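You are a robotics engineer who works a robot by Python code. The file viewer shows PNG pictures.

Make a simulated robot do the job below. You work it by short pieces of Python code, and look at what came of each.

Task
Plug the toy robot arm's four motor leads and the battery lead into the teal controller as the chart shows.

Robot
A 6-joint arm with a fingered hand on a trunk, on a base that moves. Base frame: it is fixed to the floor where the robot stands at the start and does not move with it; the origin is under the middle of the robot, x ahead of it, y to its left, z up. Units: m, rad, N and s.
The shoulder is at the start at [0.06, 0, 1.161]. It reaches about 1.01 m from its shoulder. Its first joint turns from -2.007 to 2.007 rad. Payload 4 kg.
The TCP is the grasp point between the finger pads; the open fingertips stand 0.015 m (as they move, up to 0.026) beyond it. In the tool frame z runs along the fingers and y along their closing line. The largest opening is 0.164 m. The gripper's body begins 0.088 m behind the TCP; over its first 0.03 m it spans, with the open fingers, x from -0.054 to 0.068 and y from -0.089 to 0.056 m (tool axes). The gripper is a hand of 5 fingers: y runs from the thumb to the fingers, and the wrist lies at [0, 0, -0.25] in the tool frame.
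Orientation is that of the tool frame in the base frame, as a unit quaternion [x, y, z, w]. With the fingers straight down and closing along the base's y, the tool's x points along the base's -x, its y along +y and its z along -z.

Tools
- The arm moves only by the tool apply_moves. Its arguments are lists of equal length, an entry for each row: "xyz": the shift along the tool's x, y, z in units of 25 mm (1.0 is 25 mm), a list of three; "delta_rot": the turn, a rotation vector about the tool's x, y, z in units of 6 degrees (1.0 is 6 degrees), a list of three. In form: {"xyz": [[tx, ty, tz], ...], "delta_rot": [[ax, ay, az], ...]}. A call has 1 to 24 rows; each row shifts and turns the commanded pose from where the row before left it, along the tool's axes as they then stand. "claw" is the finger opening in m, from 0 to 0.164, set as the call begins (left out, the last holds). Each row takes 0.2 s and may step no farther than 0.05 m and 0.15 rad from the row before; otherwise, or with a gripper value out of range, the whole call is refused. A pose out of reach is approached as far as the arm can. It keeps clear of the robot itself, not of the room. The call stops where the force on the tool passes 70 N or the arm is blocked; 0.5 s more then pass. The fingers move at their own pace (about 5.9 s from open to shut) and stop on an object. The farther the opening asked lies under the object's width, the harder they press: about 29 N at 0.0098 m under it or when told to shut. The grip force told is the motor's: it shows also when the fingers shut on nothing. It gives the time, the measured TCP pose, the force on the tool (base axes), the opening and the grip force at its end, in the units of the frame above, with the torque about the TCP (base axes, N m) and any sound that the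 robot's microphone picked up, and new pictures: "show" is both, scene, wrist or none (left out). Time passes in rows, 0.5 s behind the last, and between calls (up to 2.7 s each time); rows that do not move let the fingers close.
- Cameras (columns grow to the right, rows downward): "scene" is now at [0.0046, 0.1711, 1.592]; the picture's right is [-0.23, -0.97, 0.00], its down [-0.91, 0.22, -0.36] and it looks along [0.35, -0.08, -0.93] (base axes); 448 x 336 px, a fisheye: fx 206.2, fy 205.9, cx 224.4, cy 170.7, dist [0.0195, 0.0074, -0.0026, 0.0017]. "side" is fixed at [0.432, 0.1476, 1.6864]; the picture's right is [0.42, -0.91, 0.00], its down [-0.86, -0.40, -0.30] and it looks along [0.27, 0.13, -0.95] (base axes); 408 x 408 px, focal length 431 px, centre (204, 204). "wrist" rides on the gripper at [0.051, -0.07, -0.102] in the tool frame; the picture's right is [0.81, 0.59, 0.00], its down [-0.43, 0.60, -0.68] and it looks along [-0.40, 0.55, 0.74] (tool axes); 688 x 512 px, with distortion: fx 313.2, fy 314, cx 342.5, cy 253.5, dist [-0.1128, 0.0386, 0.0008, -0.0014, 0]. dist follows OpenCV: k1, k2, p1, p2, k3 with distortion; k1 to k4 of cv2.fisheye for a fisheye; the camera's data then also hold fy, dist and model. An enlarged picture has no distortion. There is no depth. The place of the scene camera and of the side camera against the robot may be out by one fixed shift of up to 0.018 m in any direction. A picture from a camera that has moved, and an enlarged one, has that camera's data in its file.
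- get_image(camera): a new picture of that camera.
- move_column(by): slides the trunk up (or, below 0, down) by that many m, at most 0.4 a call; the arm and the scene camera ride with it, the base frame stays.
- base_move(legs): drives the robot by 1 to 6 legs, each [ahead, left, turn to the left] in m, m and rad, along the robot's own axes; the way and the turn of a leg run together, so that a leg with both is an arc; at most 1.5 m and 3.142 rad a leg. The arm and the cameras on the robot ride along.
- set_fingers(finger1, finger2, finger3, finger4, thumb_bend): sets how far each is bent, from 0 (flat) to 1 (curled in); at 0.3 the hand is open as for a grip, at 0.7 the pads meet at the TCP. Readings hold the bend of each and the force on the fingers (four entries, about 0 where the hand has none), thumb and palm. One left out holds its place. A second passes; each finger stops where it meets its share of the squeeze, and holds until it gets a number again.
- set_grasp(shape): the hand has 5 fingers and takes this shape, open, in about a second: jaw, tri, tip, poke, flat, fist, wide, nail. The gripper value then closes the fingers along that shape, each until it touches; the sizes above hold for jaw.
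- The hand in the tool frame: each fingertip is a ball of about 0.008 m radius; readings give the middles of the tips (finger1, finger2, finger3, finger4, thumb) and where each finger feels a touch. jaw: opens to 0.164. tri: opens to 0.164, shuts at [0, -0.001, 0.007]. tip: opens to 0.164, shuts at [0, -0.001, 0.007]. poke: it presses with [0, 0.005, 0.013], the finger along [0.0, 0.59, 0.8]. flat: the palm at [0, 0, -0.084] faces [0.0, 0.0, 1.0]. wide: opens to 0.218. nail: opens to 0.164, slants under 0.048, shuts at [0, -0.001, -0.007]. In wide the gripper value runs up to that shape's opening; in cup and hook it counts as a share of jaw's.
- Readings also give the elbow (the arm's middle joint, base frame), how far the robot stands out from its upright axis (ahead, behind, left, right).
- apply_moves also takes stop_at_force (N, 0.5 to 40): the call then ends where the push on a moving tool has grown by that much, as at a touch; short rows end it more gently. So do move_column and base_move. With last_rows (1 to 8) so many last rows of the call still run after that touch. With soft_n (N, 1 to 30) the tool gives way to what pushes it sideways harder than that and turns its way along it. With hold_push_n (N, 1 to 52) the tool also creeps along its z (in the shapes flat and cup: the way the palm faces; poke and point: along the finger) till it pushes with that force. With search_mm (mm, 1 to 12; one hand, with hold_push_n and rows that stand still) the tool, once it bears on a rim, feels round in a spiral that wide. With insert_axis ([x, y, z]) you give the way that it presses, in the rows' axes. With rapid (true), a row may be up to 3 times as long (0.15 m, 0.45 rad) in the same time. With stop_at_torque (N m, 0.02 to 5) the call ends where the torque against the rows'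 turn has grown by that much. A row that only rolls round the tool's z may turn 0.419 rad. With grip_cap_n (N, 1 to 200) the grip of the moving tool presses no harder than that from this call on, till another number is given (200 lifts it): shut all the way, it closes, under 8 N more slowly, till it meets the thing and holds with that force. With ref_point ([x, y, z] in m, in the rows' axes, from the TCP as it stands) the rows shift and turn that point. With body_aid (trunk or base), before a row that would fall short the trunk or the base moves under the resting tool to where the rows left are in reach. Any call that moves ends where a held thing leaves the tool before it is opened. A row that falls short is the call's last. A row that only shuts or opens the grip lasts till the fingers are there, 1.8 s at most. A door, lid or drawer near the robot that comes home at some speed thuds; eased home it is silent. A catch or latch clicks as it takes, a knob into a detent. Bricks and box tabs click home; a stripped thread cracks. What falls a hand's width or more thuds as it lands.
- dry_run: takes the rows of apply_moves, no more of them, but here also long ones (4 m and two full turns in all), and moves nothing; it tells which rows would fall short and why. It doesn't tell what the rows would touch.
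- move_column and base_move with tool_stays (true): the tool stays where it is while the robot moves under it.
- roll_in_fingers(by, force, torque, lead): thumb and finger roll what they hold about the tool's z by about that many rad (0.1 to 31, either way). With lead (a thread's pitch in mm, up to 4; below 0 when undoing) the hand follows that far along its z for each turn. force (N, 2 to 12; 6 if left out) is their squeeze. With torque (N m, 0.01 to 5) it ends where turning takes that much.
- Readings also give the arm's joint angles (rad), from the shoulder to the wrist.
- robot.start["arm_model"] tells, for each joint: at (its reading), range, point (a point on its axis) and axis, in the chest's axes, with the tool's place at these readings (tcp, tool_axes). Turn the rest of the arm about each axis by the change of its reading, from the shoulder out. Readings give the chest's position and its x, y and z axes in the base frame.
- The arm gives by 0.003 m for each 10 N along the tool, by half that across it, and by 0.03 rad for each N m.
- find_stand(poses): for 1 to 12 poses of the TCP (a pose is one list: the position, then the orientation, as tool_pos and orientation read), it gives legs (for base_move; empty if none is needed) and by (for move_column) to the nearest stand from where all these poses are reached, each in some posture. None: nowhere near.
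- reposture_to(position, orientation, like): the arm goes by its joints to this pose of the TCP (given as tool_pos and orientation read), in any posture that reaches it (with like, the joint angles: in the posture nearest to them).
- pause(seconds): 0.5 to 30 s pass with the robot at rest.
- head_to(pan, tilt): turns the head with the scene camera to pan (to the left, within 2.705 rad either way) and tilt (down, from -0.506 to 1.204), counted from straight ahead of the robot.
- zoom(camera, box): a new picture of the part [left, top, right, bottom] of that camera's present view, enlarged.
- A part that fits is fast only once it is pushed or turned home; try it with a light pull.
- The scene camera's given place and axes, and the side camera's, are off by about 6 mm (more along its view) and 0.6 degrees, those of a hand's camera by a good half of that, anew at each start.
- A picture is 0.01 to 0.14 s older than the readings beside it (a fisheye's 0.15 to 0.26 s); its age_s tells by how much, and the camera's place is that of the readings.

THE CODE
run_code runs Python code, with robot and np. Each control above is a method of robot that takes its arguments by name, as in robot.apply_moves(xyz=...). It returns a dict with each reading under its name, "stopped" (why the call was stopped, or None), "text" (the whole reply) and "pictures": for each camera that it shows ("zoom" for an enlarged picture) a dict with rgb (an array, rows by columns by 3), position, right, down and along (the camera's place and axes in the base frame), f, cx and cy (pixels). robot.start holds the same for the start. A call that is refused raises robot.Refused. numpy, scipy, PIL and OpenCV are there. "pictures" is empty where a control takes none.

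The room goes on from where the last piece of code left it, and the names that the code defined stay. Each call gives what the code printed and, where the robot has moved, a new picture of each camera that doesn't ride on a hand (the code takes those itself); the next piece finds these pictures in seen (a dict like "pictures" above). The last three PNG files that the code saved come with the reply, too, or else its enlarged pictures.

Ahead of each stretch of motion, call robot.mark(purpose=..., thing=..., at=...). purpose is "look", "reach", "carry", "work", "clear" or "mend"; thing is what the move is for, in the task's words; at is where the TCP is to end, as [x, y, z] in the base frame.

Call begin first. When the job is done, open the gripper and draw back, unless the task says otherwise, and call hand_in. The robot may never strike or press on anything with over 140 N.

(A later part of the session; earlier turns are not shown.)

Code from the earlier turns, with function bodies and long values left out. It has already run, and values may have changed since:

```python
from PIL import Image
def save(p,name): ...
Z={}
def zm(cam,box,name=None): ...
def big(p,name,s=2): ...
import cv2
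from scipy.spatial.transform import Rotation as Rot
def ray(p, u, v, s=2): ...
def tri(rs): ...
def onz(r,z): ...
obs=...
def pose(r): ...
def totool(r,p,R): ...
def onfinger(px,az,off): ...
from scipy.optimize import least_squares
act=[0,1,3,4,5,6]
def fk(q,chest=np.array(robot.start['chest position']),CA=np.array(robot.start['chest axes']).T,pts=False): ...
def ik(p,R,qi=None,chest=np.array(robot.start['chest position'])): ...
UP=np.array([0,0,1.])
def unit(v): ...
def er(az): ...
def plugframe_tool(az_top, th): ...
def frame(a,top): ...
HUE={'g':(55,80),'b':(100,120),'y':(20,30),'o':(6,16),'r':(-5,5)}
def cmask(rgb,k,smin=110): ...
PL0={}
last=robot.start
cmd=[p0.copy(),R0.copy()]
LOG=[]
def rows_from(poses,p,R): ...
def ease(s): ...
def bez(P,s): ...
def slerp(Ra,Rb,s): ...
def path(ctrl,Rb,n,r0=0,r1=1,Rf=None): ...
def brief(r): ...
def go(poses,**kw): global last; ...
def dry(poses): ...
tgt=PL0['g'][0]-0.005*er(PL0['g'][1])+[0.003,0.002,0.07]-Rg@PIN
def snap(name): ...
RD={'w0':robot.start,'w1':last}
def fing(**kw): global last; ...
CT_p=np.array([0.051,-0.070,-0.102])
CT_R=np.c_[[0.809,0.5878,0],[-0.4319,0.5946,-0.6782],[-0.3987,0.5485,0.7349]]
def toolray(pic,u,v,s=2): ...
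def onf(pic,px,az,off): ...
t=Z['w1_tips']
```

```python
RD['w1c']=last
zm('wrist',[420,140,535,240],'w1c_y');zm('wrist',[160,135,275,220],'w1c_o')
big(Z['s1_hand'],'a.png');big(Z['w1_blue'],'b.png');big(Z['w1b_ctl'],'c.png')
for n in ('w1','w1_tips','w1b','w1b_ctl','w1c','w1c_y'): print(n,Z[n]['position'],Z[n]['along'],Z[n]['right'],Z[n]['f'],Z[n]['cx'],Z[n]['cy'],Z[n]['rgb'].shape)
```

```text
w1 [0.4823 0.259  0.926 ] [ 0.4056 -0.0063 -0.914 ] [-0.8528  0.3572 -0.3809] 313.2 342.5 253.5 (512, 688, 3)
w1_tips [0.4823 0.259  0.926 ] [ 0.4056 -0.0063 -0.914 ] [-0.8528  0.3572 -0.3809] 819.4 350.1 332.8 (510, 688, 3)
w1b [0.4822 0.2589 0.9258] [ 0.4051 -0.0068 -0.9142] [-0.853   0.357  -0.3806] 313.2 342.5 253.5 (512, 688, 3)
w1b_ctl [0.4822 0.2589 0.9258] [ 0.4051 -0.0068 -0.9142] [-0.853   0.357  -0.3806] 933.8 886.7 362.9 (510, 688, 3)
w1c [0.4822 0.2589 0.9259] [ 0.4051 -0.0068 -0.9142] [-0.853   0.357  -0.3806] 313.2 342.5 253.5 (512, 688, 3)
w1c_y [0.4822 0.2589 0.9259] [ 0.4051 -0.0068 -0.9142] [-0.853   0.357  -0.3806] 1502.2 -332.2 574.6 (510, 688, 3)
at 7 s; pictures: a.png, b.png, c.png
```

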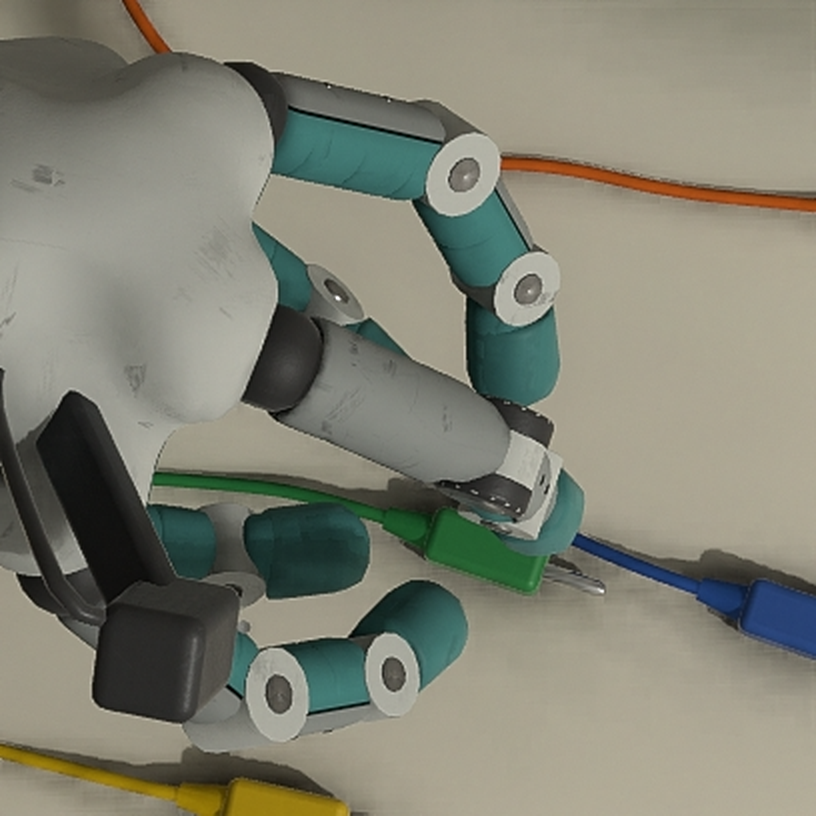

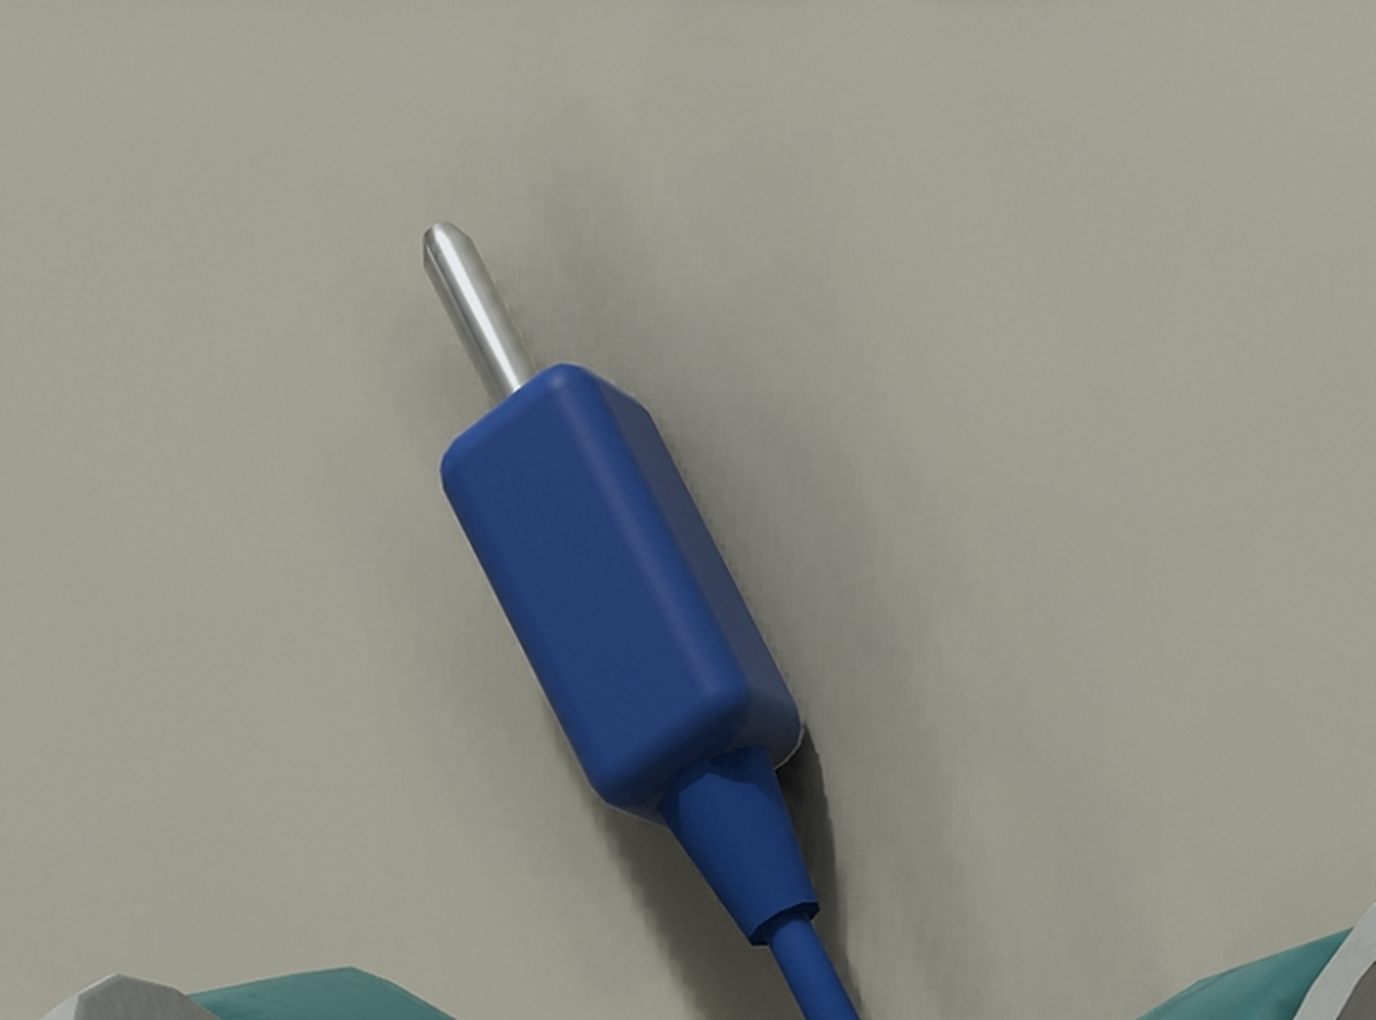

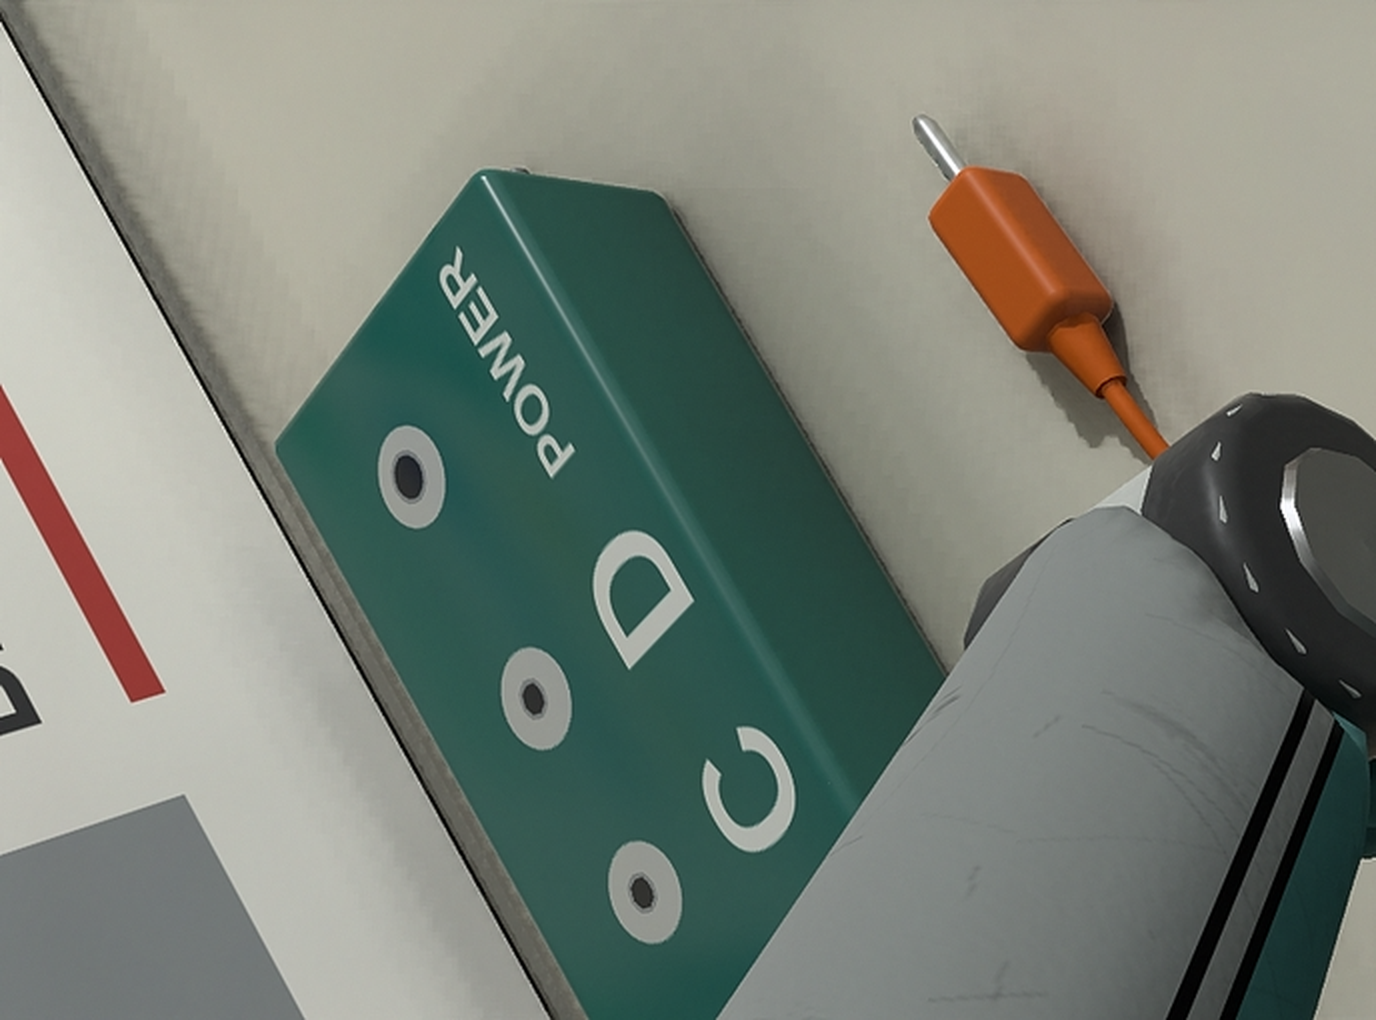

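```python
CT_R=Rot.from_matrix(CT_R).as_matrix(); CT_p=np.array([0.0507,-0.0697,-0.102])
def camR(p): return Rot.from_matrix(np.c_[p['right'],p['down'],p['along']]).as_matrix()
def nxy(pic,u,v,s=2):
    q=dict(pic);q['position']=np.zeros(3);q['right'],q['down'],q['along']=np.eye(3)
    d=ray(q,u,v,s)[1];return d[:2]/d[2]
def toolpose(pic):
    R=camR(pic)@CT_R.T; return pic['position']-R@CT_p,R
VIEW={'side':Z['ctl'],'scene':Z['s_ctl'],'w0':Z['w0'],'w1':Z['w1'],'w1b':Z['w1b']}
vof={'ctl':'side','gb':'side','red':'side','bat':'side','s1_hand':'side','s_ctl':'scene','sc':'scene','w_ctl':'w0','w_pl':'w0','w0':'w0','w1_blue':'w1','w1_tips':'w1','w1':'w1','w1b_ctl':'w1b','w1c_tips':'w1b','w1c':'w1b'}
OB=[]
def ob(pt,n,u,v,sig=1.5,view=None,s=2): OB.append((pt,view or vof[n],nxy(Z[n],u,v,s),sig/s/Z[n]['f']))
for k,v in obs.items():
    for n,a,b in v: ob(k,n,a,b,1.0 if len(k)==1 else 2.5)
ob('P','w1b_ctl',411,477);ob('D','w1b_ctl',536,698);ob('C','w1b_ctl',645,892);ob('otip','w1b_ctl',918,119,3);ob('ctlFRtop','w1b_ctl',484,176,5)
ob('btip','w1_blue',437,229,5);ob('gtip','w1c_tips',774,282,3);ob('ytip','w1c_tips',1314,160,3)
# hand observations: (name, view, pose view, xy, sigma)
HB=[]
def hb(fn,n,u,v,sig,pv,view=None): HB.append((fn,view or vof[n],pv,nxy(Z[n],u,v),sig/2/Z[n]['f']))
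AZ={'1':-18,'2':54,'3':126,'4':198,'T':-90}
def cap(f,j,st,sg): return lambda H:H[st+j][0]*er(AZ[f])+H[st+j][1]*UP+sg*H['o'+j][0]*er(AZ[f]+90)
def tipp(f,st): return lambda H:H[st+'t'][0]*er(AZ[f])+H[st+'t'][1]*UP
hb(cap('1','p','m',-1),'w1_tips',1195,313,4,'w1');hb(cap('1','d','m',-1),'w1_tips',950,220,4,'w1');hb(cap('T','d','m',1),'w1_tips',425,306,10,'w1');hb(cap('4','d','m',1),'w1_tips',160,712,5,'w1')
for f,px in {'T':(447,325),'1':(886,322),'2':(966,630),'3':(678,778),'4':(380,628)}.items(): hb(tipp(f,'m'),'w1_tips',*px,10,'w1')
hb(cap('1','p','m',-1),'s1_hand',279,693,1.5,'w1');hb(cap('1','d','m',-1),'s1_hand',394,674,1.5,'w1');hb(cap('4','p','m',1),'s1_hand',464,174,1.5,'w1');hb(cap('4','d','m',1),'s1_hand',527,289,1.5,'w1');hb(cap('3','d','m',1),'s1_hand',337,292,2,'w1')
for f,px in {'1':(423,624),'4':(514,360),'2':(326,548)}.items(): hb(tipp(f,'m'),'s1_hand',*px,4,'w1')
hb(cap('1','d','o',-1),'w0',983,143,2,'w0');hb(cap('T','d','o',1),'w0',347,139,5,'w0')
H0={'mp':([0.055,-0.041],0.01),'md':([0.039,-0.011],0.01),'mt':([0.028,0.007],0.0008),'od':([0.08,-0.016],0.01)}
H0['op']=([0.0105],0.002);H0['od_']=([0.009],0.002)
def cap(f,j,st,sg): return lambda H:H[st+j][0]*er(AZ[f])+H[st+j][1]*UP+sg*H['off'+j][0]*er(AZ[f]+90)
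HB=[]
hb(cap('1','p','m',-1),'w1_tips',1195,313,4,'w1');hb(cap('1','d','m',-1),'w1_tips',950,220,4,'w1');hb(cap('T','d','m',1),'w1_tips',425,306,10,'w1');hb(cap('4','d','m',1),'w1_tips',160,712,5,'w1')
for f,px in {'T':(447,325),'1':(886,322),'2':(966,630),'3':(678,778),'4':(380,628)}.items(): hb(tipp(f,'m'),'w1_tips',*px,10,'w1')
hb(cap('1','p','m',-1),'s1_hand',279,693,1.5,'w1');hb(cap('1','d','m',-1),'s1_hand',394,674,1.5,'w1');hb(cap('4','p','m',1),'s1_hand',464,174,1.5,'w1');hb(cap('4','d','m',1),'s1_hand',527,289,1.5,'w1');hb(cap('3','d','m',1),'s1_hand',337,292,2,'w1')
for f,px in {'1':(423,624),'4':(514,360),'2':(326,548)}.items(): hb(tipp(f,'m'),'s1_hand',*px,4,'w1')
hb(cap('1','d','o',-1),'w0',983,143,2,'w0');hb(cap('T','d','o',1),'w0',347,139,5,'w0')
H0={'mp':([0.055,-0.041],0.01),'md':([0.039,-0.011],0.01),'mt':([0.028,0.007],0.0008),'od':([0.08,-0.016],0.01),'offp':([0.0105],0.002),'offd':([0.009],0.002)}
CAL={}
def rv(v): return Rot.from_rotvec(v).as_matrix()
def bundle(verbose=True):
    names=sorted({o[0] for o in OB}); par={}
    for n in names:
        rs=[(VIEW[v]['position'],unit(camR(VIEW[v])@np.r_[xy,1])) for k,v,xy,s in OB if k==n]
        par['X'+n]=(tri(rs)[0],np.ones(3))
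    for k,(v,s) in H0.items(): par[k]=(np.array(v),np.full(len(v),s))
    par['mount']=(np.zeros(6),np.r_[[0.003]*2,0.005,[0.006]*3])
    for v in VIEW:
        par['V'+v]=(np.zeros(6),np.r_[[0.012]*3,[0.01]*3] if v[0]=='s' else (np.r_[[0.002]*3,[0.003]*3] if v=='w0' else np.r_[[0.0006]*3,[0.0015]*3]))
    keys=list(par);x0=np.concatenate([par[k][0] for k in keys]);sg=np.concatenate([par[k][1] for k in keys]);ix=np.cumsum([0]+[len(par[k][0]) for k in keys])
    nom={v:(toolpose(p) if v[0]=='w' else (p['position'],camR(p))) for v,p in VIEW.items()}
    def unp(x): return {k:x[ix[i]:ix[i+1]] for i,k in enumerate(keys)}
    def f(x):
        H=unp(x);C={};T={}
        mp=CT_p+CT_R@H['mount'][:3];mR=CT_R@rv(H['mount'][3:])
        for v in VIEW:
            p=nom[v][0]+H['V'+v][:3];R=rv(H['V'+v][3:])@nom[v][1]
            if v[0]=='w': T[v]=(p,R);C[v]=(p+R@mp,R@mR)
            else: C[v]=(p,R)
        res=[]
        for k,v,xy,s in OB:
            c=C[v][1].T@(H['X'+k]-C[v][0]);res.append((c[:2]/c[2]-xy)/s)
        for fn,v,pv,xy,s in HB:
            c=C[v][1].T@(T[pv][0]+T[pv][1]@fn(H)-C[v][0]);res.append((c[:2]/c[2]-xy)/s)
        res.append([(H['X'+k][2]-H['XA'][2])/0.00005 for k in 'BCDP'])
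        res.append([(H['X'+k+'tip'][2]-H['Xbtip'][2])/0.0004 for k in 'gyor'])
        res.append((x-x0)/sg)
        return np.concatenate(res)
    s=least_squares(f,x0,x_scale=0.001,loss='soft_l1',f_scale=2);H=unp(s.x);CAL.update(H)
    sd=unp(np.sqrt(np.diag(np.linalg.inv(s.jac.T@s.jac))))
    if verbose:
        for k in keys: print(k,(H[k]*1000).round(1),(sd[k]*1000).round(1))
    e=np.linalg.norm(s.fun[:2*(len(OB)+len(HB))].reshape(-1,2),axis=1)
    print('cost',s.cost,[(o[0],o[1],round(x,1)) for o,x in zip(OB,e) if x>2],e[len(OB):].round(1))
bundle()
```

```text
XA [720.6 287.3 749.3] [1.2 1.  1.3]
XB [728.3 254.1 749.3] [1.2 0.9 1.3]
XC [736.  220.8 749.3] [1.2 0.9 1.3]
XD [743.5 187.7 749.3] [1.3 0.9 1.3]
XP [752.7 148.8 749.3] [1.3 0.9 1.3]
Xbtip [553.2 145.7 725.4] [0.7 0.9 1.3]
XchartBL [776.8 347.6 724.2] [1.8 1.5 1.8]
XctlFRtop [717.6 116.6 747.2] [1.2 1.  1.4]
Xgtip [538.6 213.9 725.5] [0.7 0.8 1.3]
Xotip [658.7 133.2 725.4] [1.  0.9 1.3]
Xrtip [541.2  -4.7 725.4] [0.9 1.3 1.3]
XscrewR [752.5 110.7 724.8] [1.5 1.1 1.7]
XtblFR [ 533.2 -178.5  714.3] [1.6 2.2 4.4]
Xytip [473.1 228.5 725.4] [0.7 0.8 1.3]
mp [ 57.4 -39.9] [0.4 1.5]
md [43.8 -7.7] [0.3 1. ]
mt [29.1  7. ] [0.4 0.8]
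od [ 86.2 -13.8] [0.7 1.3]
offp [9.6] [0.9]
offd [8.] [0.4]
mount [ 2.3  0.1 -9.4  4.4  0.3 -0.5] [0.4 0.7 1.4 3.  2.9 2.5]
Vside [ 2.4  4.3 -8.8  2.1 -0.9  2. ] [3.8 4.8 4.8 5.1 4.3 2.3]
Vscene [ 12.3   1.4  -6.8   4.5   3.1 -10.5] [5.2 5.7 6.5 5.2 5.9 3.5]
Vw0 [-1.6 -0.6 -0.3  0.  -0.1 -0.3] [1.2 1.7 1.5 2.5 2.5 2.3]
Vw1 [-0.   0.1  0.1 -0.1  0.   0.3] [0.5 0.5 0.5 1.5 1.5 1.4]
Vw1b [ 0.1 -0.  -0.  -0.2 -0.   0.2] [0.5 0.5 0.5 1.4 1.5 1.4]
cost 34.349765167487206 [] [0.2 0.7 9.6 0.4 1.1 0.6 0.2 0.3 0.  0.1 0.8 0.1 0.7 0.5 1.1 0.7 0.4 0.5 1.4]
at 7 s; pictures: none, as the robot has not moved
```

```python
HB=[h for i,h in enumerate(HB) if i not in (2,17,18)]
H0.pop('od');H0['ot']=([0.09,0.007],0.0008)
hb(tipp('3','o'),'w_ctl',589,922,8,'w0');hb(tipp('1','o'),'w0',998,124,6,'w0');hb(tipp('T','o'),'w0',340,124,8,'w0');hb(tipp('2','o'),'bat',549,559,3,'w0')
bundle()
```

```text
XA [720.9 286.4 746.6] [1.3 0.9 1.3]
XB [728.6 253.3 746.6] [1.3 0.8 1.3]
XC [736.3 220.2 746.6] [1.3 0.8 1.3]
XD [743.9 187.1 746.6] [1.4 0.8 1.3]
XP [753.1 148.2 746.5] [1.4 0.9 1.3]
Xbtip [553.6 145.6 723.1] [0.8 0.9 1.3]
XchartBL [776.9 346.2 721.4] [1.9 1.4 1.8]
XctlFRtop [718.1 116.1 744.6] [1.3 1.  1.4]
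Xgtip [539.3 213.5 723.3] [0.7 0.7 1.4]
Xotip [659.2 132.7 723. ] [1.1 0.9 1.4]
Xrtip [541.9  -4.6 723. ] [1.  1.4 1.4]
XscrewR [752.9 110.1 722.1] [1.6 1.2 1.7]
XtblFR [ 533.8 -178.6  711.9] [1.6 2.3 4.3]
Xytip [474.  228.1 723.1] [0.7 0.7 1.4]
mp [ 56.7 -39.3] [0.4 1.4]
md [43.3 -7. ] [0.3 0.8]
mt [28.7  7.3] [0.3 0.7]
offp [9.2] [0.9]
offd [7.7] [0.4]
ot [89.4  6.4] [0.7 0.7]
mount [ 2.5  0.1 -6.8  6.5  1.3 -0.6] [0.5 0.7 1.1 3.  2.9 2.5]
Vside [ -7.8  14.8 -17.   -8.7 -12.9  -1.3] [4.1 5.  4.6 5.4 4.7 2.4]
Vscene [ 14.9   3.6 -10.5   2.3   4.1 -11.9] [5.3 5.7 6.6 5.2 6.1 3.5]
Vw0 [ 1.1 -2.3  0.6  0.8  6.1  0.6] [1.3 2.  1.6 2.5 3.5 2.3]
Vw1 [-0.5  0.4  0.3 -0.4 -1.5  0.1] [0.5 0.5 0.6 1.5 1.7 1.4]
Vw1b [ 0.4 -0.2 -0.3 -0.2  0.1 -0.2] [0.5 0.5 0.6 1.4 1.5 1.4]
cost 292.899604396553 [] [  0.7   0.5   1.1   0.7   0.8   0.2   0.5   0.4   1.7   0.9   0.5   0.6   1.2   1.1   1.1   0.5   0.5   1.6   1.2 111. ]
at 7 s; pictures: none, as the robot has not moved
```

```python
HB.pop();hb(tipp('3','o'),'bat',549,559,3,'w0')
bundle()
def mount(): return CT_p+CT_R@CAL['mount'][:3],CT_R@rv(CAL['mount'][3:])
def corr(pic,kind):
    q=dict(pic)
    if kind=='w':
        p,R=toolpose(pic);mp,mR=mount();q['position']=p+R@mp;Rc=R@mR
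    elif kind=='t':
        q['position'],Rc=mount()
    else:
        q['position']=pic['position']+CAL['V'+kind][:3];Rc=rv(CAL['V'+kind][3:])@camR(pic)
    q['right'],q['down'],q['along']=Rc.T
    return q
def rays(q,uv):
    uv=np.asarray(uv,float);d=q['along']+np.outer((uv[:,0]+0.5-q['cx'])/q['f'],q['right'])+np.outer((uv[:,1]+0.5-q['cy'])/q['f'],q['down'])
    return d/np.linalg.norm(d,axis=1)[:,None]
def proj(q,X,s=1):
    c=(np.atleast_2d(X)-q['position'])@np.c_[q['right'],q['down'],q['along']]
    if 'dist' in q:
        K=np.array([[q['f'],0,q['cx']],[0,q['fy'],q['cy']],[0,0,1]])
        fn=cv2.fisheye.projectPoints if q['model']=='fisheye' else cv2.projectPoints
        return (fn(c[None].astype(float),np.zeros(3),np.zeros(3),K,np.array(q['dist']))[0].reshape(-1,2)+0.5)*s-0.5
    return (c[:,:2]/c[:,2:]*q['f']+[q['cx'],q['cy']])*s-0.5
from scipy.spatial import ConvexHull
SPH=np.array([unit(v) for v in np.random.RandomState(0).randn(150,3)])
CIR=np.c_[np.zeros(32),np.cos(np.arange(32)*np.pi/16),np.sin(np.arange(32)*np.pi/16)]
def parts(D):
    L,W,Hh,r,r1,r2,Ls,rp,Lp=D
    cs=np.array([[sx*(L/2-r),sy*(W/2-r),sz*(Hh/2-r)] for sx in(-1,1) for sy in(-1,1) for sz in(-1,1)])
    body=(cs[:,None]+r*SPH[None]).reshape(-1,3)
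    boot=np.r_[CIR*r1+[-L/2,0,0],CIR*r2+[-L/2-Ls,0,0]]
    pin=np.r_[CIR*rp+[L/2,0,0],CIR*rp+[L/2+Lp-0.0015,0,0],CIR*(rp-0.0008)+[L/2+Lp,0,0]]
    return body,boot,pin
def hulld(P2,pts):
    eq=ConvexHull(P2).equations; return (pts@eq[:,:2].T+eq[:,2]).max(1)
def overlay(q,c,R,D,name,s=2,extra=()):
    im=cv2.resize(q['rgb'],None,fx=s,fy=s,interpolation=cv2.INTER_CUBIC)
    for P in parts(D):
        P2=proj(q,c+P@R.T,s);h=P2[ConvexHull(P2).vertices]
        cv2.polylines(im,[(h*16).astype(np.int32)],True,(255,0,255),1,cv2.LINE_AA,4)
    for X in extra: cv2.drawMarker(im,tuple(int(round(x)) for x in proj(q,X,s)[0]),(255,0,0),cv2.MARKER_CROSS,14,1)
    Image.fromarray(im).save(name)
def contour(q,k,smin=110):
    m=cmask(q['rgb'],k,smin);m=cv2.morphologyEx(m,cv2.MORPH_CLOSE,np.ones((3,3)))
    return max(cv2.findContours(m,cv2.RETR_EXTERNAL,cv2.CHAIN_APPROX_NONE)[0],key=cv2.contourArea)[:,0].astype(float)
DM=np.array([0.026,0.012,0.012,0.002,0.004,0.0025,0.010,0.00175,0.013])
def fitplug(views,k,c0,ang,D,fitD=False,zfix=None):
    cons=[contour(q,k) for q in views]
    x0=np.r_[c0,np.radians(ang),np.zeros(2*(len(views)-1)),D[:7] if fitD else []]
    def dists(x,cons):
        R=frame(er(np.degrees(x[3])),UP);DD=np.r_[x[-7:],D[7:]] if fitD else D
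        b,bo,pn=parts(DD);out=[]
        for i,(q,c) in enumerate(zip(views,cons)):
            sh=x[2+2*i:4+2*i]*q['f']/np.linalg.norm(q['position']-c0) if i else 0
            out.append(np.minimum(hulld(proj(q,x[:3]+b@R.T)+sh,c),hulld(proj(q,x[:3]+bo@R.T)+sh,c))+0.5)
        return out
    x=x0.copy()
    for thr in (0.004,0.0015,0.0005):
        ds=dists(x,cons);cs=[c[np.abs(d)<thr*q['f']/np.linalg.norm(q['position']-c0)] for c,d,q in zip(cons,ds,views)]
        s=least_squares(lambda x:np.r_[np.concatenate(dists(x,cs)),x[4:2+2*len(views)]/0.0002,np.full(50,(x[2]-(zfix or c0[2]))/0.0002)],x,x_scale=0.001,loss='soft_l1',diff_step=None);x=s.x
    print(k,(x[:3]*1000).round(1),np.degrees(x[3]).round(1),(x[4:]*1000).round(2),'rms',np.sqrt(np.mean(s.fun**2)).round(2))
    return x[:3],np.degrees(x[3]),(np.r_[x[-7:],D[7:]] if fitD else D)
vs=[corr(Z['w1_blue'],'w'),corr(Z['gb'],'side'),corr(Z['w_ctl'],'w')]
c,a,D=fitplug(vs,'b',CAL['Xbtip']-0.025*er(-84),-84,DM,True)
print((CAL['Xbtip']-c)@frame(er(a),UP))
overlay(vs[0],c,frame(er(a),UP),D,'a.png')
vs=[corr(Z['w1b_ctl'],'w'),corr(Z['o'],'side'),corr(Z['w_ctl'],'w')]
c,a,D2=fitplug(vs,'o',CAL['Xotip']-0.025*er(-72),-72,DM,True)
print((CAL['Xotip']-c)@frame(er(a),UP))
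overlay(vs[0],c,frame(er(a),UP),D2,'b.png')
```

```text
XA [720.4 287.  748.6] [1.2 0.8 1.1]
XB [728.1 253.9 748.6] [1.2 0.8 1.1]
XC [735.7 220.8 748.6] [1.2 0.8 1.1]
XD [743.3 187.7 748.6] [1.2 0.8 1.1]
XP [752.4 148.9 748.6] [1.3 0.8 1.1]
Xbtip [553.4 145.8 724.6] [0.7 0.8 1.1]
XchartBL [776.5 347.2 723.5] [1.7 1.3 1.7]
XctlFRtop [717.4 116.8 746.5] [1.2 0.9 1.3]
Xgtip [538.8 213.7 724.8] [0.7 0.7 1.2]
Xotip [658.7 133.3 724.6] [1.  0.8 1.2]
Xrtip [541.5  -4.4 724.7] [0.9 1.2 1.2]
XscrewR [752.2 110.9 724.1] [1.5 1.1 1.6]
XtblFR [ 533.5 -177.7  713.6] [1.6 2.1 4.4]
Xytip [473.5 228.3 724.6] [0.7 0.7 1.2]
mp [ 57.2 -39.2] [0.4 1.3]
md [43.7 -7. ] [0.3 0.8]
mt [28.9  7.3] [0.3 0.7]
offp [9.4] [0.9]
offd [7.8] [0.3]
ot [90.6  6.7] [0.6 0.7]
mount [ 2.6 -0.3 -8.1  3.7 -0.5 -1. ] [0.5 0.7 1.  2.7 2.8 2.4]
Vside [  2.1   4.1 -11.8   2.2  -1.7   2.3] [3.4 3.5 4.  3.7 3.9 2.2]
Vscene [ 13.7   1.2  -9.2   4.5   3.2 -10.2] [5.1 5.7 6.3 5.1 6.  3.5]
Vw0 [-1.6 -0.4 -0.7 -0.2  0.3  0. ] [1.1 1.6 1.5 2.5 2.4 2.2]
Vw1 [ 0.   0.1  0.1 -0.1 -0.   0.3] [0.5 0.5 0.5 1.5 1.4 1.4]
Vw1b [ 0.1 -0.  -0.  -0.2 -0.   0.2] [0.5 0.5 0.5 1.4 1.5 1.4]
cost 14.772160582597312 [] [0.1 0.5 0.7 0.9 0.7 0.1 0.4 0.2 0.2 0.5 0.1 0.8 0.3 1.1 0.8 0.3 0.2 1.1 1.  0.1]
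b [551.8 170.9 724.7] -82.0 [-2.04  0.14 -0.61  1.78 26.16 11.97  5.15  2.57  4.1   1.63 14.33] rms 1.62
[ 0.0251 -0.0019 -0.    ]
o [650.5 158.8 724.6] -72.2 [ 0.15 -0.07 -1.43  1.11 26.6  12.33 12.5   3.26  4.39 -1.15 16.41] rms 0.56
[0.0268 0.     0.    ]
at 7 s; pictures: a.png, b.png
```

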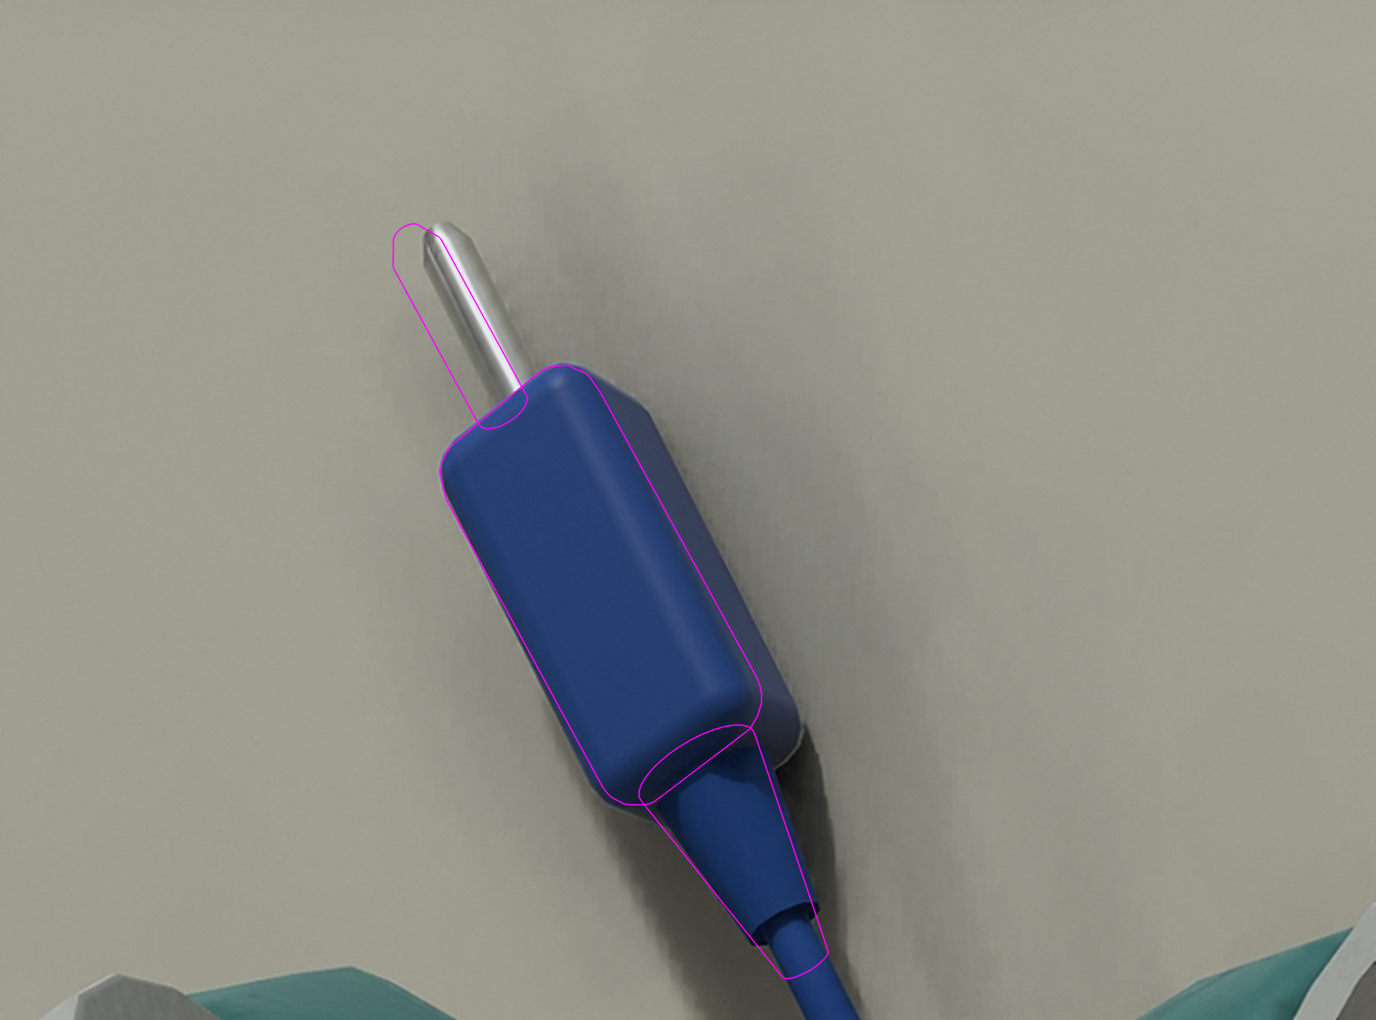

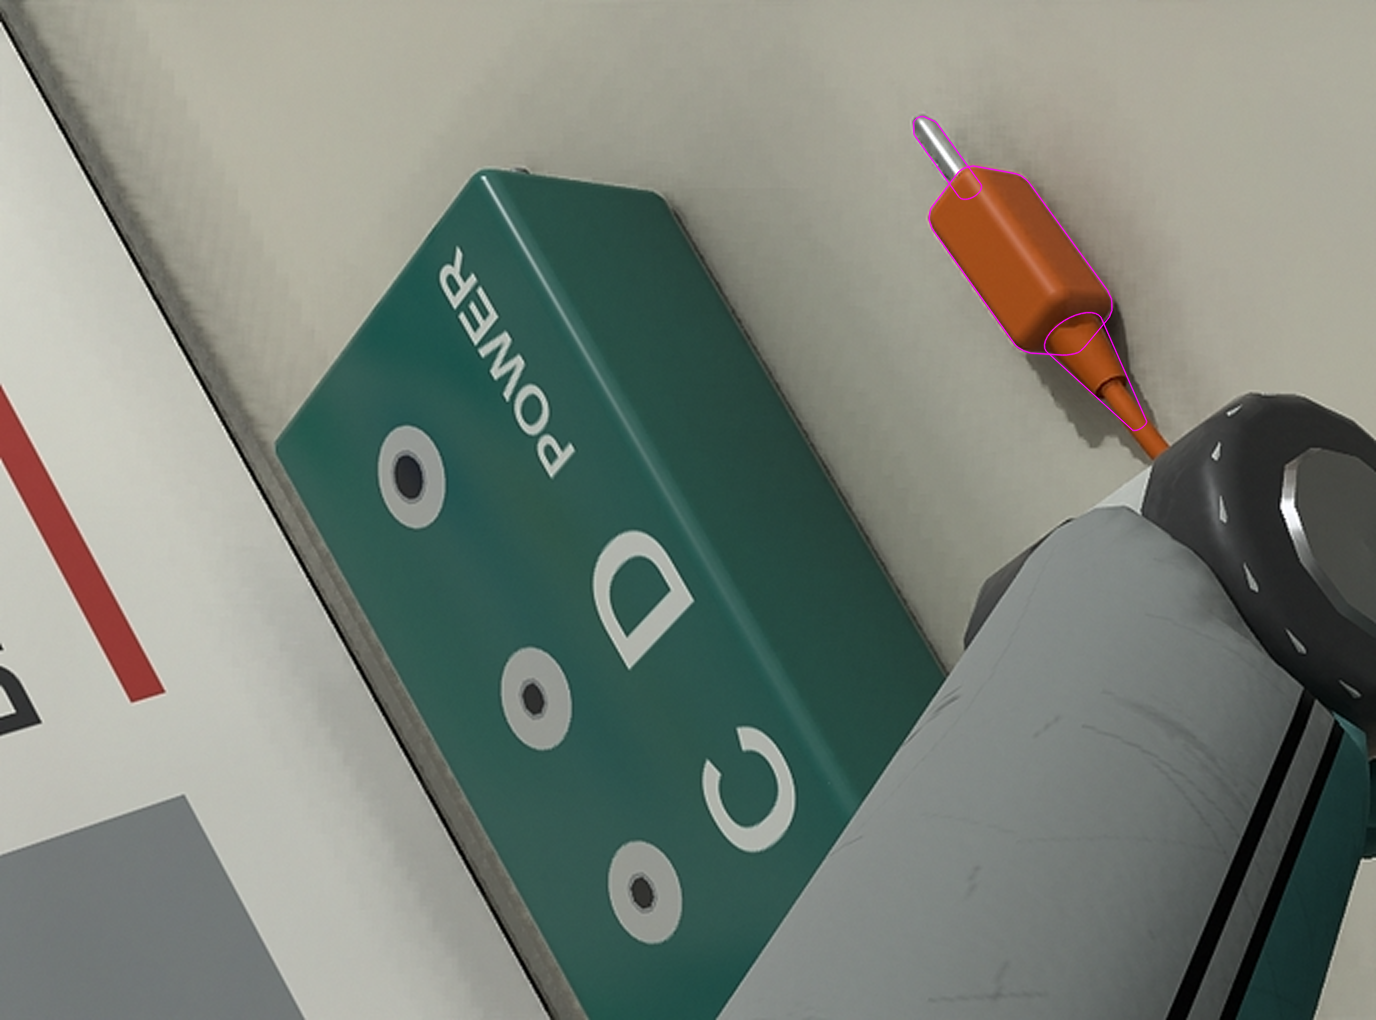

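```python
DM=np.array([0.026,0.012,0.012,0.0025,0.004,0.0026,0.010,0.00175,0.014])
SM={'g':90,'b':55,'y':130,'o':120,'r':110}
def contour(q,k):
    m=cmask(q['rgb'],k,SM[k]);m=cv2.morphologyEx(m,cv2.MORPH_CLOSE,np.ones((3,3)))
    return max(cv2.findContours(m,cv2.RETR_EXTERNAL,cv2.CHAIN_APPROX_NONE)[0],key=cv2.contourArea)[:,0].astype(float)
HUE['g']=(45,72)
PL={}
for k,ns in dict(g=['gb'],b=['w1_blue','gb'],y=['w1c_y','y'],o=['w1b_ctl','o']).items():
    vs=[corr(Z[n],'w' if n[0]=='w' else 'side') for n in ns]
    c,a,_=fitplug(vs,k,CAL['X'+k+'tip']-0.0268*er(PL0[k][1]),PL0[k][1],DM);PL[k]=(c,a)
    print('   ',(CAL['X'+k+'tip']-c)@frame(er(a),UP))
c,a=PL['g'];q=corr(Z['gb'],'side');m=cmask(q['rgb'],'b',80)
for x in range(60,200,15):
    y=np.nonzero(m[:,x])[0].mean();print(((onz(ray(q,x,y,1),0.7201)-c)@frame(er(a),UP)*1000).round(1))
overlay(corr(Z['w1_tips'],'w'),c,frame(er(a),UP),DM,'a.png')
TH=50;G=plugframe_tool(-54,TH)
PIN=0.0144*0.309*er(126)+0.007*UP
def pickpose(k,back=0.0065,h=0.003):
    c,a=PL[k];R=frame(er(a),UP)@G.T
    return c-back*er(a)+h*UP-R@PIN,R
SK=dict(g='A',y='B',o='C',b='D',r='P')
u_row=unit(CAL['XP']-CAL['XA']); v_fr=np.array([u_row[1],-u_row[0],0])
def leand(phi): return np.sin(np.radians(phi))*u_row+np.cos(np.radians(phi))*v_fr
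for k in PL:
    print(k,ik(*pickpose(k))[0][act].round(2))
    for phi in (50,60,70):
        R=frame(-UP,leand(phi))@G.T
        print('   ',phi,ik(CAL['X'+SK[k]]+0.02*UP-R@PIN,R)[0][act].round(2),ik(CAL['X'+SK[k]]+0.08*UP-R@PIN,R)[0][act].round(2))
```

```text
g [536.  240.3 724.8] -82.1 [] rms 0.7
    [ 0.0268 -0.0009  0.    ]
b [550.8 172.3 724.5] -83.9 [-0.14  0.23] rms 0.88
    [ 0.0266 -0.0002  0.0001]
y [467.7 254.1 724.6] -77.5 [-0.41  0.06] rms 0.86
    [0.0264 0.0001 0.    ]
o [650.5 158.8 724.6] -72.3 [ 0.09 -0.05] rms 0.48
    [0.0268 0.     0.    ]
[-34.4  15.4  -4.7]
[-28.2  14.4  -4.7]
[-22.1  13.6  -4.7]
[-16.2  13.1  -4.7]
[-10.2  12.6  -4.7]
[-4.1 11.8 -4.7]
[ 1.9 11.  -4.7]
[ 8.  10.  -4.7]
[14.1  9.  -4.7]
[20.2  8.  -4.7]
g [-0.77  1.36  1.13 -0.69  1.33 -1.15]
    50 [-0.23  1.14  1.39  1.37  0.53 -2.71] [-0.23  1.01  1.46  1.28  0.54 -2.6 ]
    60 [-0.2   1.19  1.27  1.17  0.66 -2.66] [-0.2   1.06  1.35  1.11  0.68 -2.59]
    70 [-0.18  1.26  1.13  1.02  0.81 -2.65] [-0.18  1.13  1.22  0.98  0.83 -2.59]
b [-0.67  1.3   1.28 -0.75  1.24 -1.13]
    50 [-0.06  1.16  1.35  1.24  0.63 -2.72] [-0.06  1.03  1.43  1.17  0.65 -2.63]
    60 [-0.04  1.22  1.22  1.07  0.76 -2.69] [-0.04  1.09  1.3   1.02  0.79 -2.63]
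    70 [-0.03  1.29  1.06  0.93  0.92 -2.69] [-0.03  1.16  1.15  0.9   0.94 -2.64]
y [-0.89  1.27  1.37 -0.69  1.24 -1.04]
    50 [-0.17  1.15  1.38  1.33  0.56 -2.72] [-0.17  1.01  1.46  1.25  0.57 -2.61]
    60 [-0.15  1.2   1.27  1.14  0.69 -2.68] [-0.15  1.07  1.34  1.09  0.72 -2.6 ]
    70 [-0.13  1.27  1.12  0.99  0.84 -2.67] [-0.13  1.13  1.2   0.96  0.87 -2.61]
o [-0.58  1.38  1.09 -0.92  1.19 -1.33]
    50 [-0.12  1.15  1.37  1.29  0.59 -2.72] [-0.12  1.02  1.45  1.21  0.61 -2.62]
    60 [-0.09  1.21  1.25  1.11  0.73 -2.69] [-0.09  1.07  1.33  1.06  0.75 -2.62]
    70 [-0.08  1.28  1.09  0.96  0.88 -2.68] [-0.08  1.14  1.18  0.93  0.9  -2.63]
at 7 s; pictures: a.png
```

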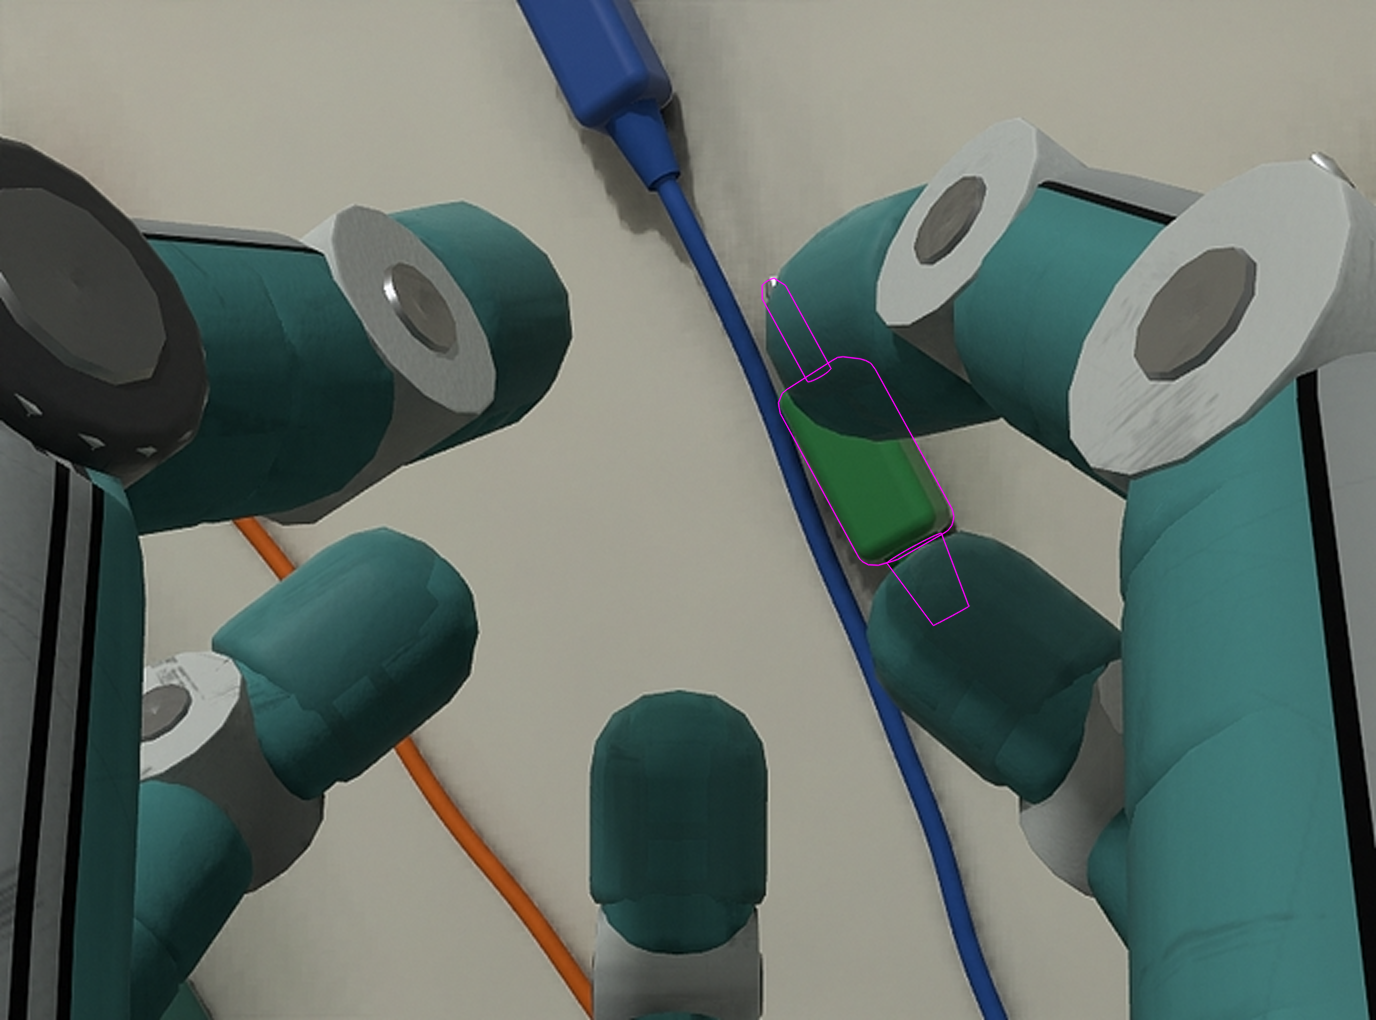

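```python
PL['g']=(np.array([0.5362,0.2404,0.7246]),-84.0)
pk,Rk=pickpose('g')
robot.mark(purpose='reach',thing='green shoulder motor lead plug',at=pk.tolist())
fing(finger1=0.76,thumb_bend=0.76,finger2=0.64,finger4=0.64)
cmd[0],cmd[1]=toolpose(Z['w1c'])
print(cmd[0],last['tool_pos'])
r=go(path([pk+0.035*UP,pk+0.014*UP],Rk,9,0,0.9))
print((np.array(r['fingertips'])*1000).round(1).tolist())
big(snap('w2'),'a.png');RD['w2']=r
big(zm('side',[148,240,216,308],'s2'),'b.png');big(zm('scene',[155,120,215,180],'c2'),'c.png')
p,R=toolpose(Z['w2']);print((p-cmd[0])*1000,np.degrees(Rot.from_matrix(R@cmd[1].T).as_rotvec()),r['joint angles'])
```

```text
t 8.3 stop None p [0.5343, 0.2524, 0.8034] F [0.7, -0.6, -0.3] T [-0.01, -0.03, -0.03] ff [0.0, 0.0, 0.1, 0.0, 0.0, 0.1] bend [0.71, 0.63, 1.0, 0.64, 0.73]
   ['mean force: [0.18, 0.11, 0.03]']
   tips [[9.4, 3.6, 5.1], [13.4, 16.7, 7.1], [11.4, -18.0, -46.9], [-20.6, -6.7, 6.0], [-0.6, -2.4, 3.4]] gf 0.1 w 0.0001
[0.5344 0.2525 0.8031] [0.5343, 0.2524, 0.8034]
t 10.4 stop None p [0.5341, 0.2507, 0.75] F [-0.4, 0.2, 0.2] T [0.01, -0.01, 0.0] ff [0.1, 0.0, 0.0, 0.0, 0.1, 0.1] bend [0.71, 0.63, 1.0, 0.64, 0.73]
   ["joints allow a turn about the tool's z of: [4.014, -1.745]"]
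   err mm [-1.159   1.3472  0.4919] deg [-0.1357  0.1013  0.1394]
[[9.4, 3.6, 5.1], [13.4, 16.7, 7.1], [11.4, -18.0, -46.9], [-20.6, -6.7, 6.0], [-0.6, -2.4, 3.4]]
[ 0.3694  1.0617 -0.4539] [-0.1244  0.1539  0.1437] [-0.77, 1.326, 0.0, 1.157, -0.667, 1.349, -1.147]
at 10 s; pictures: scene, side, a.png, b.png, c.png
```

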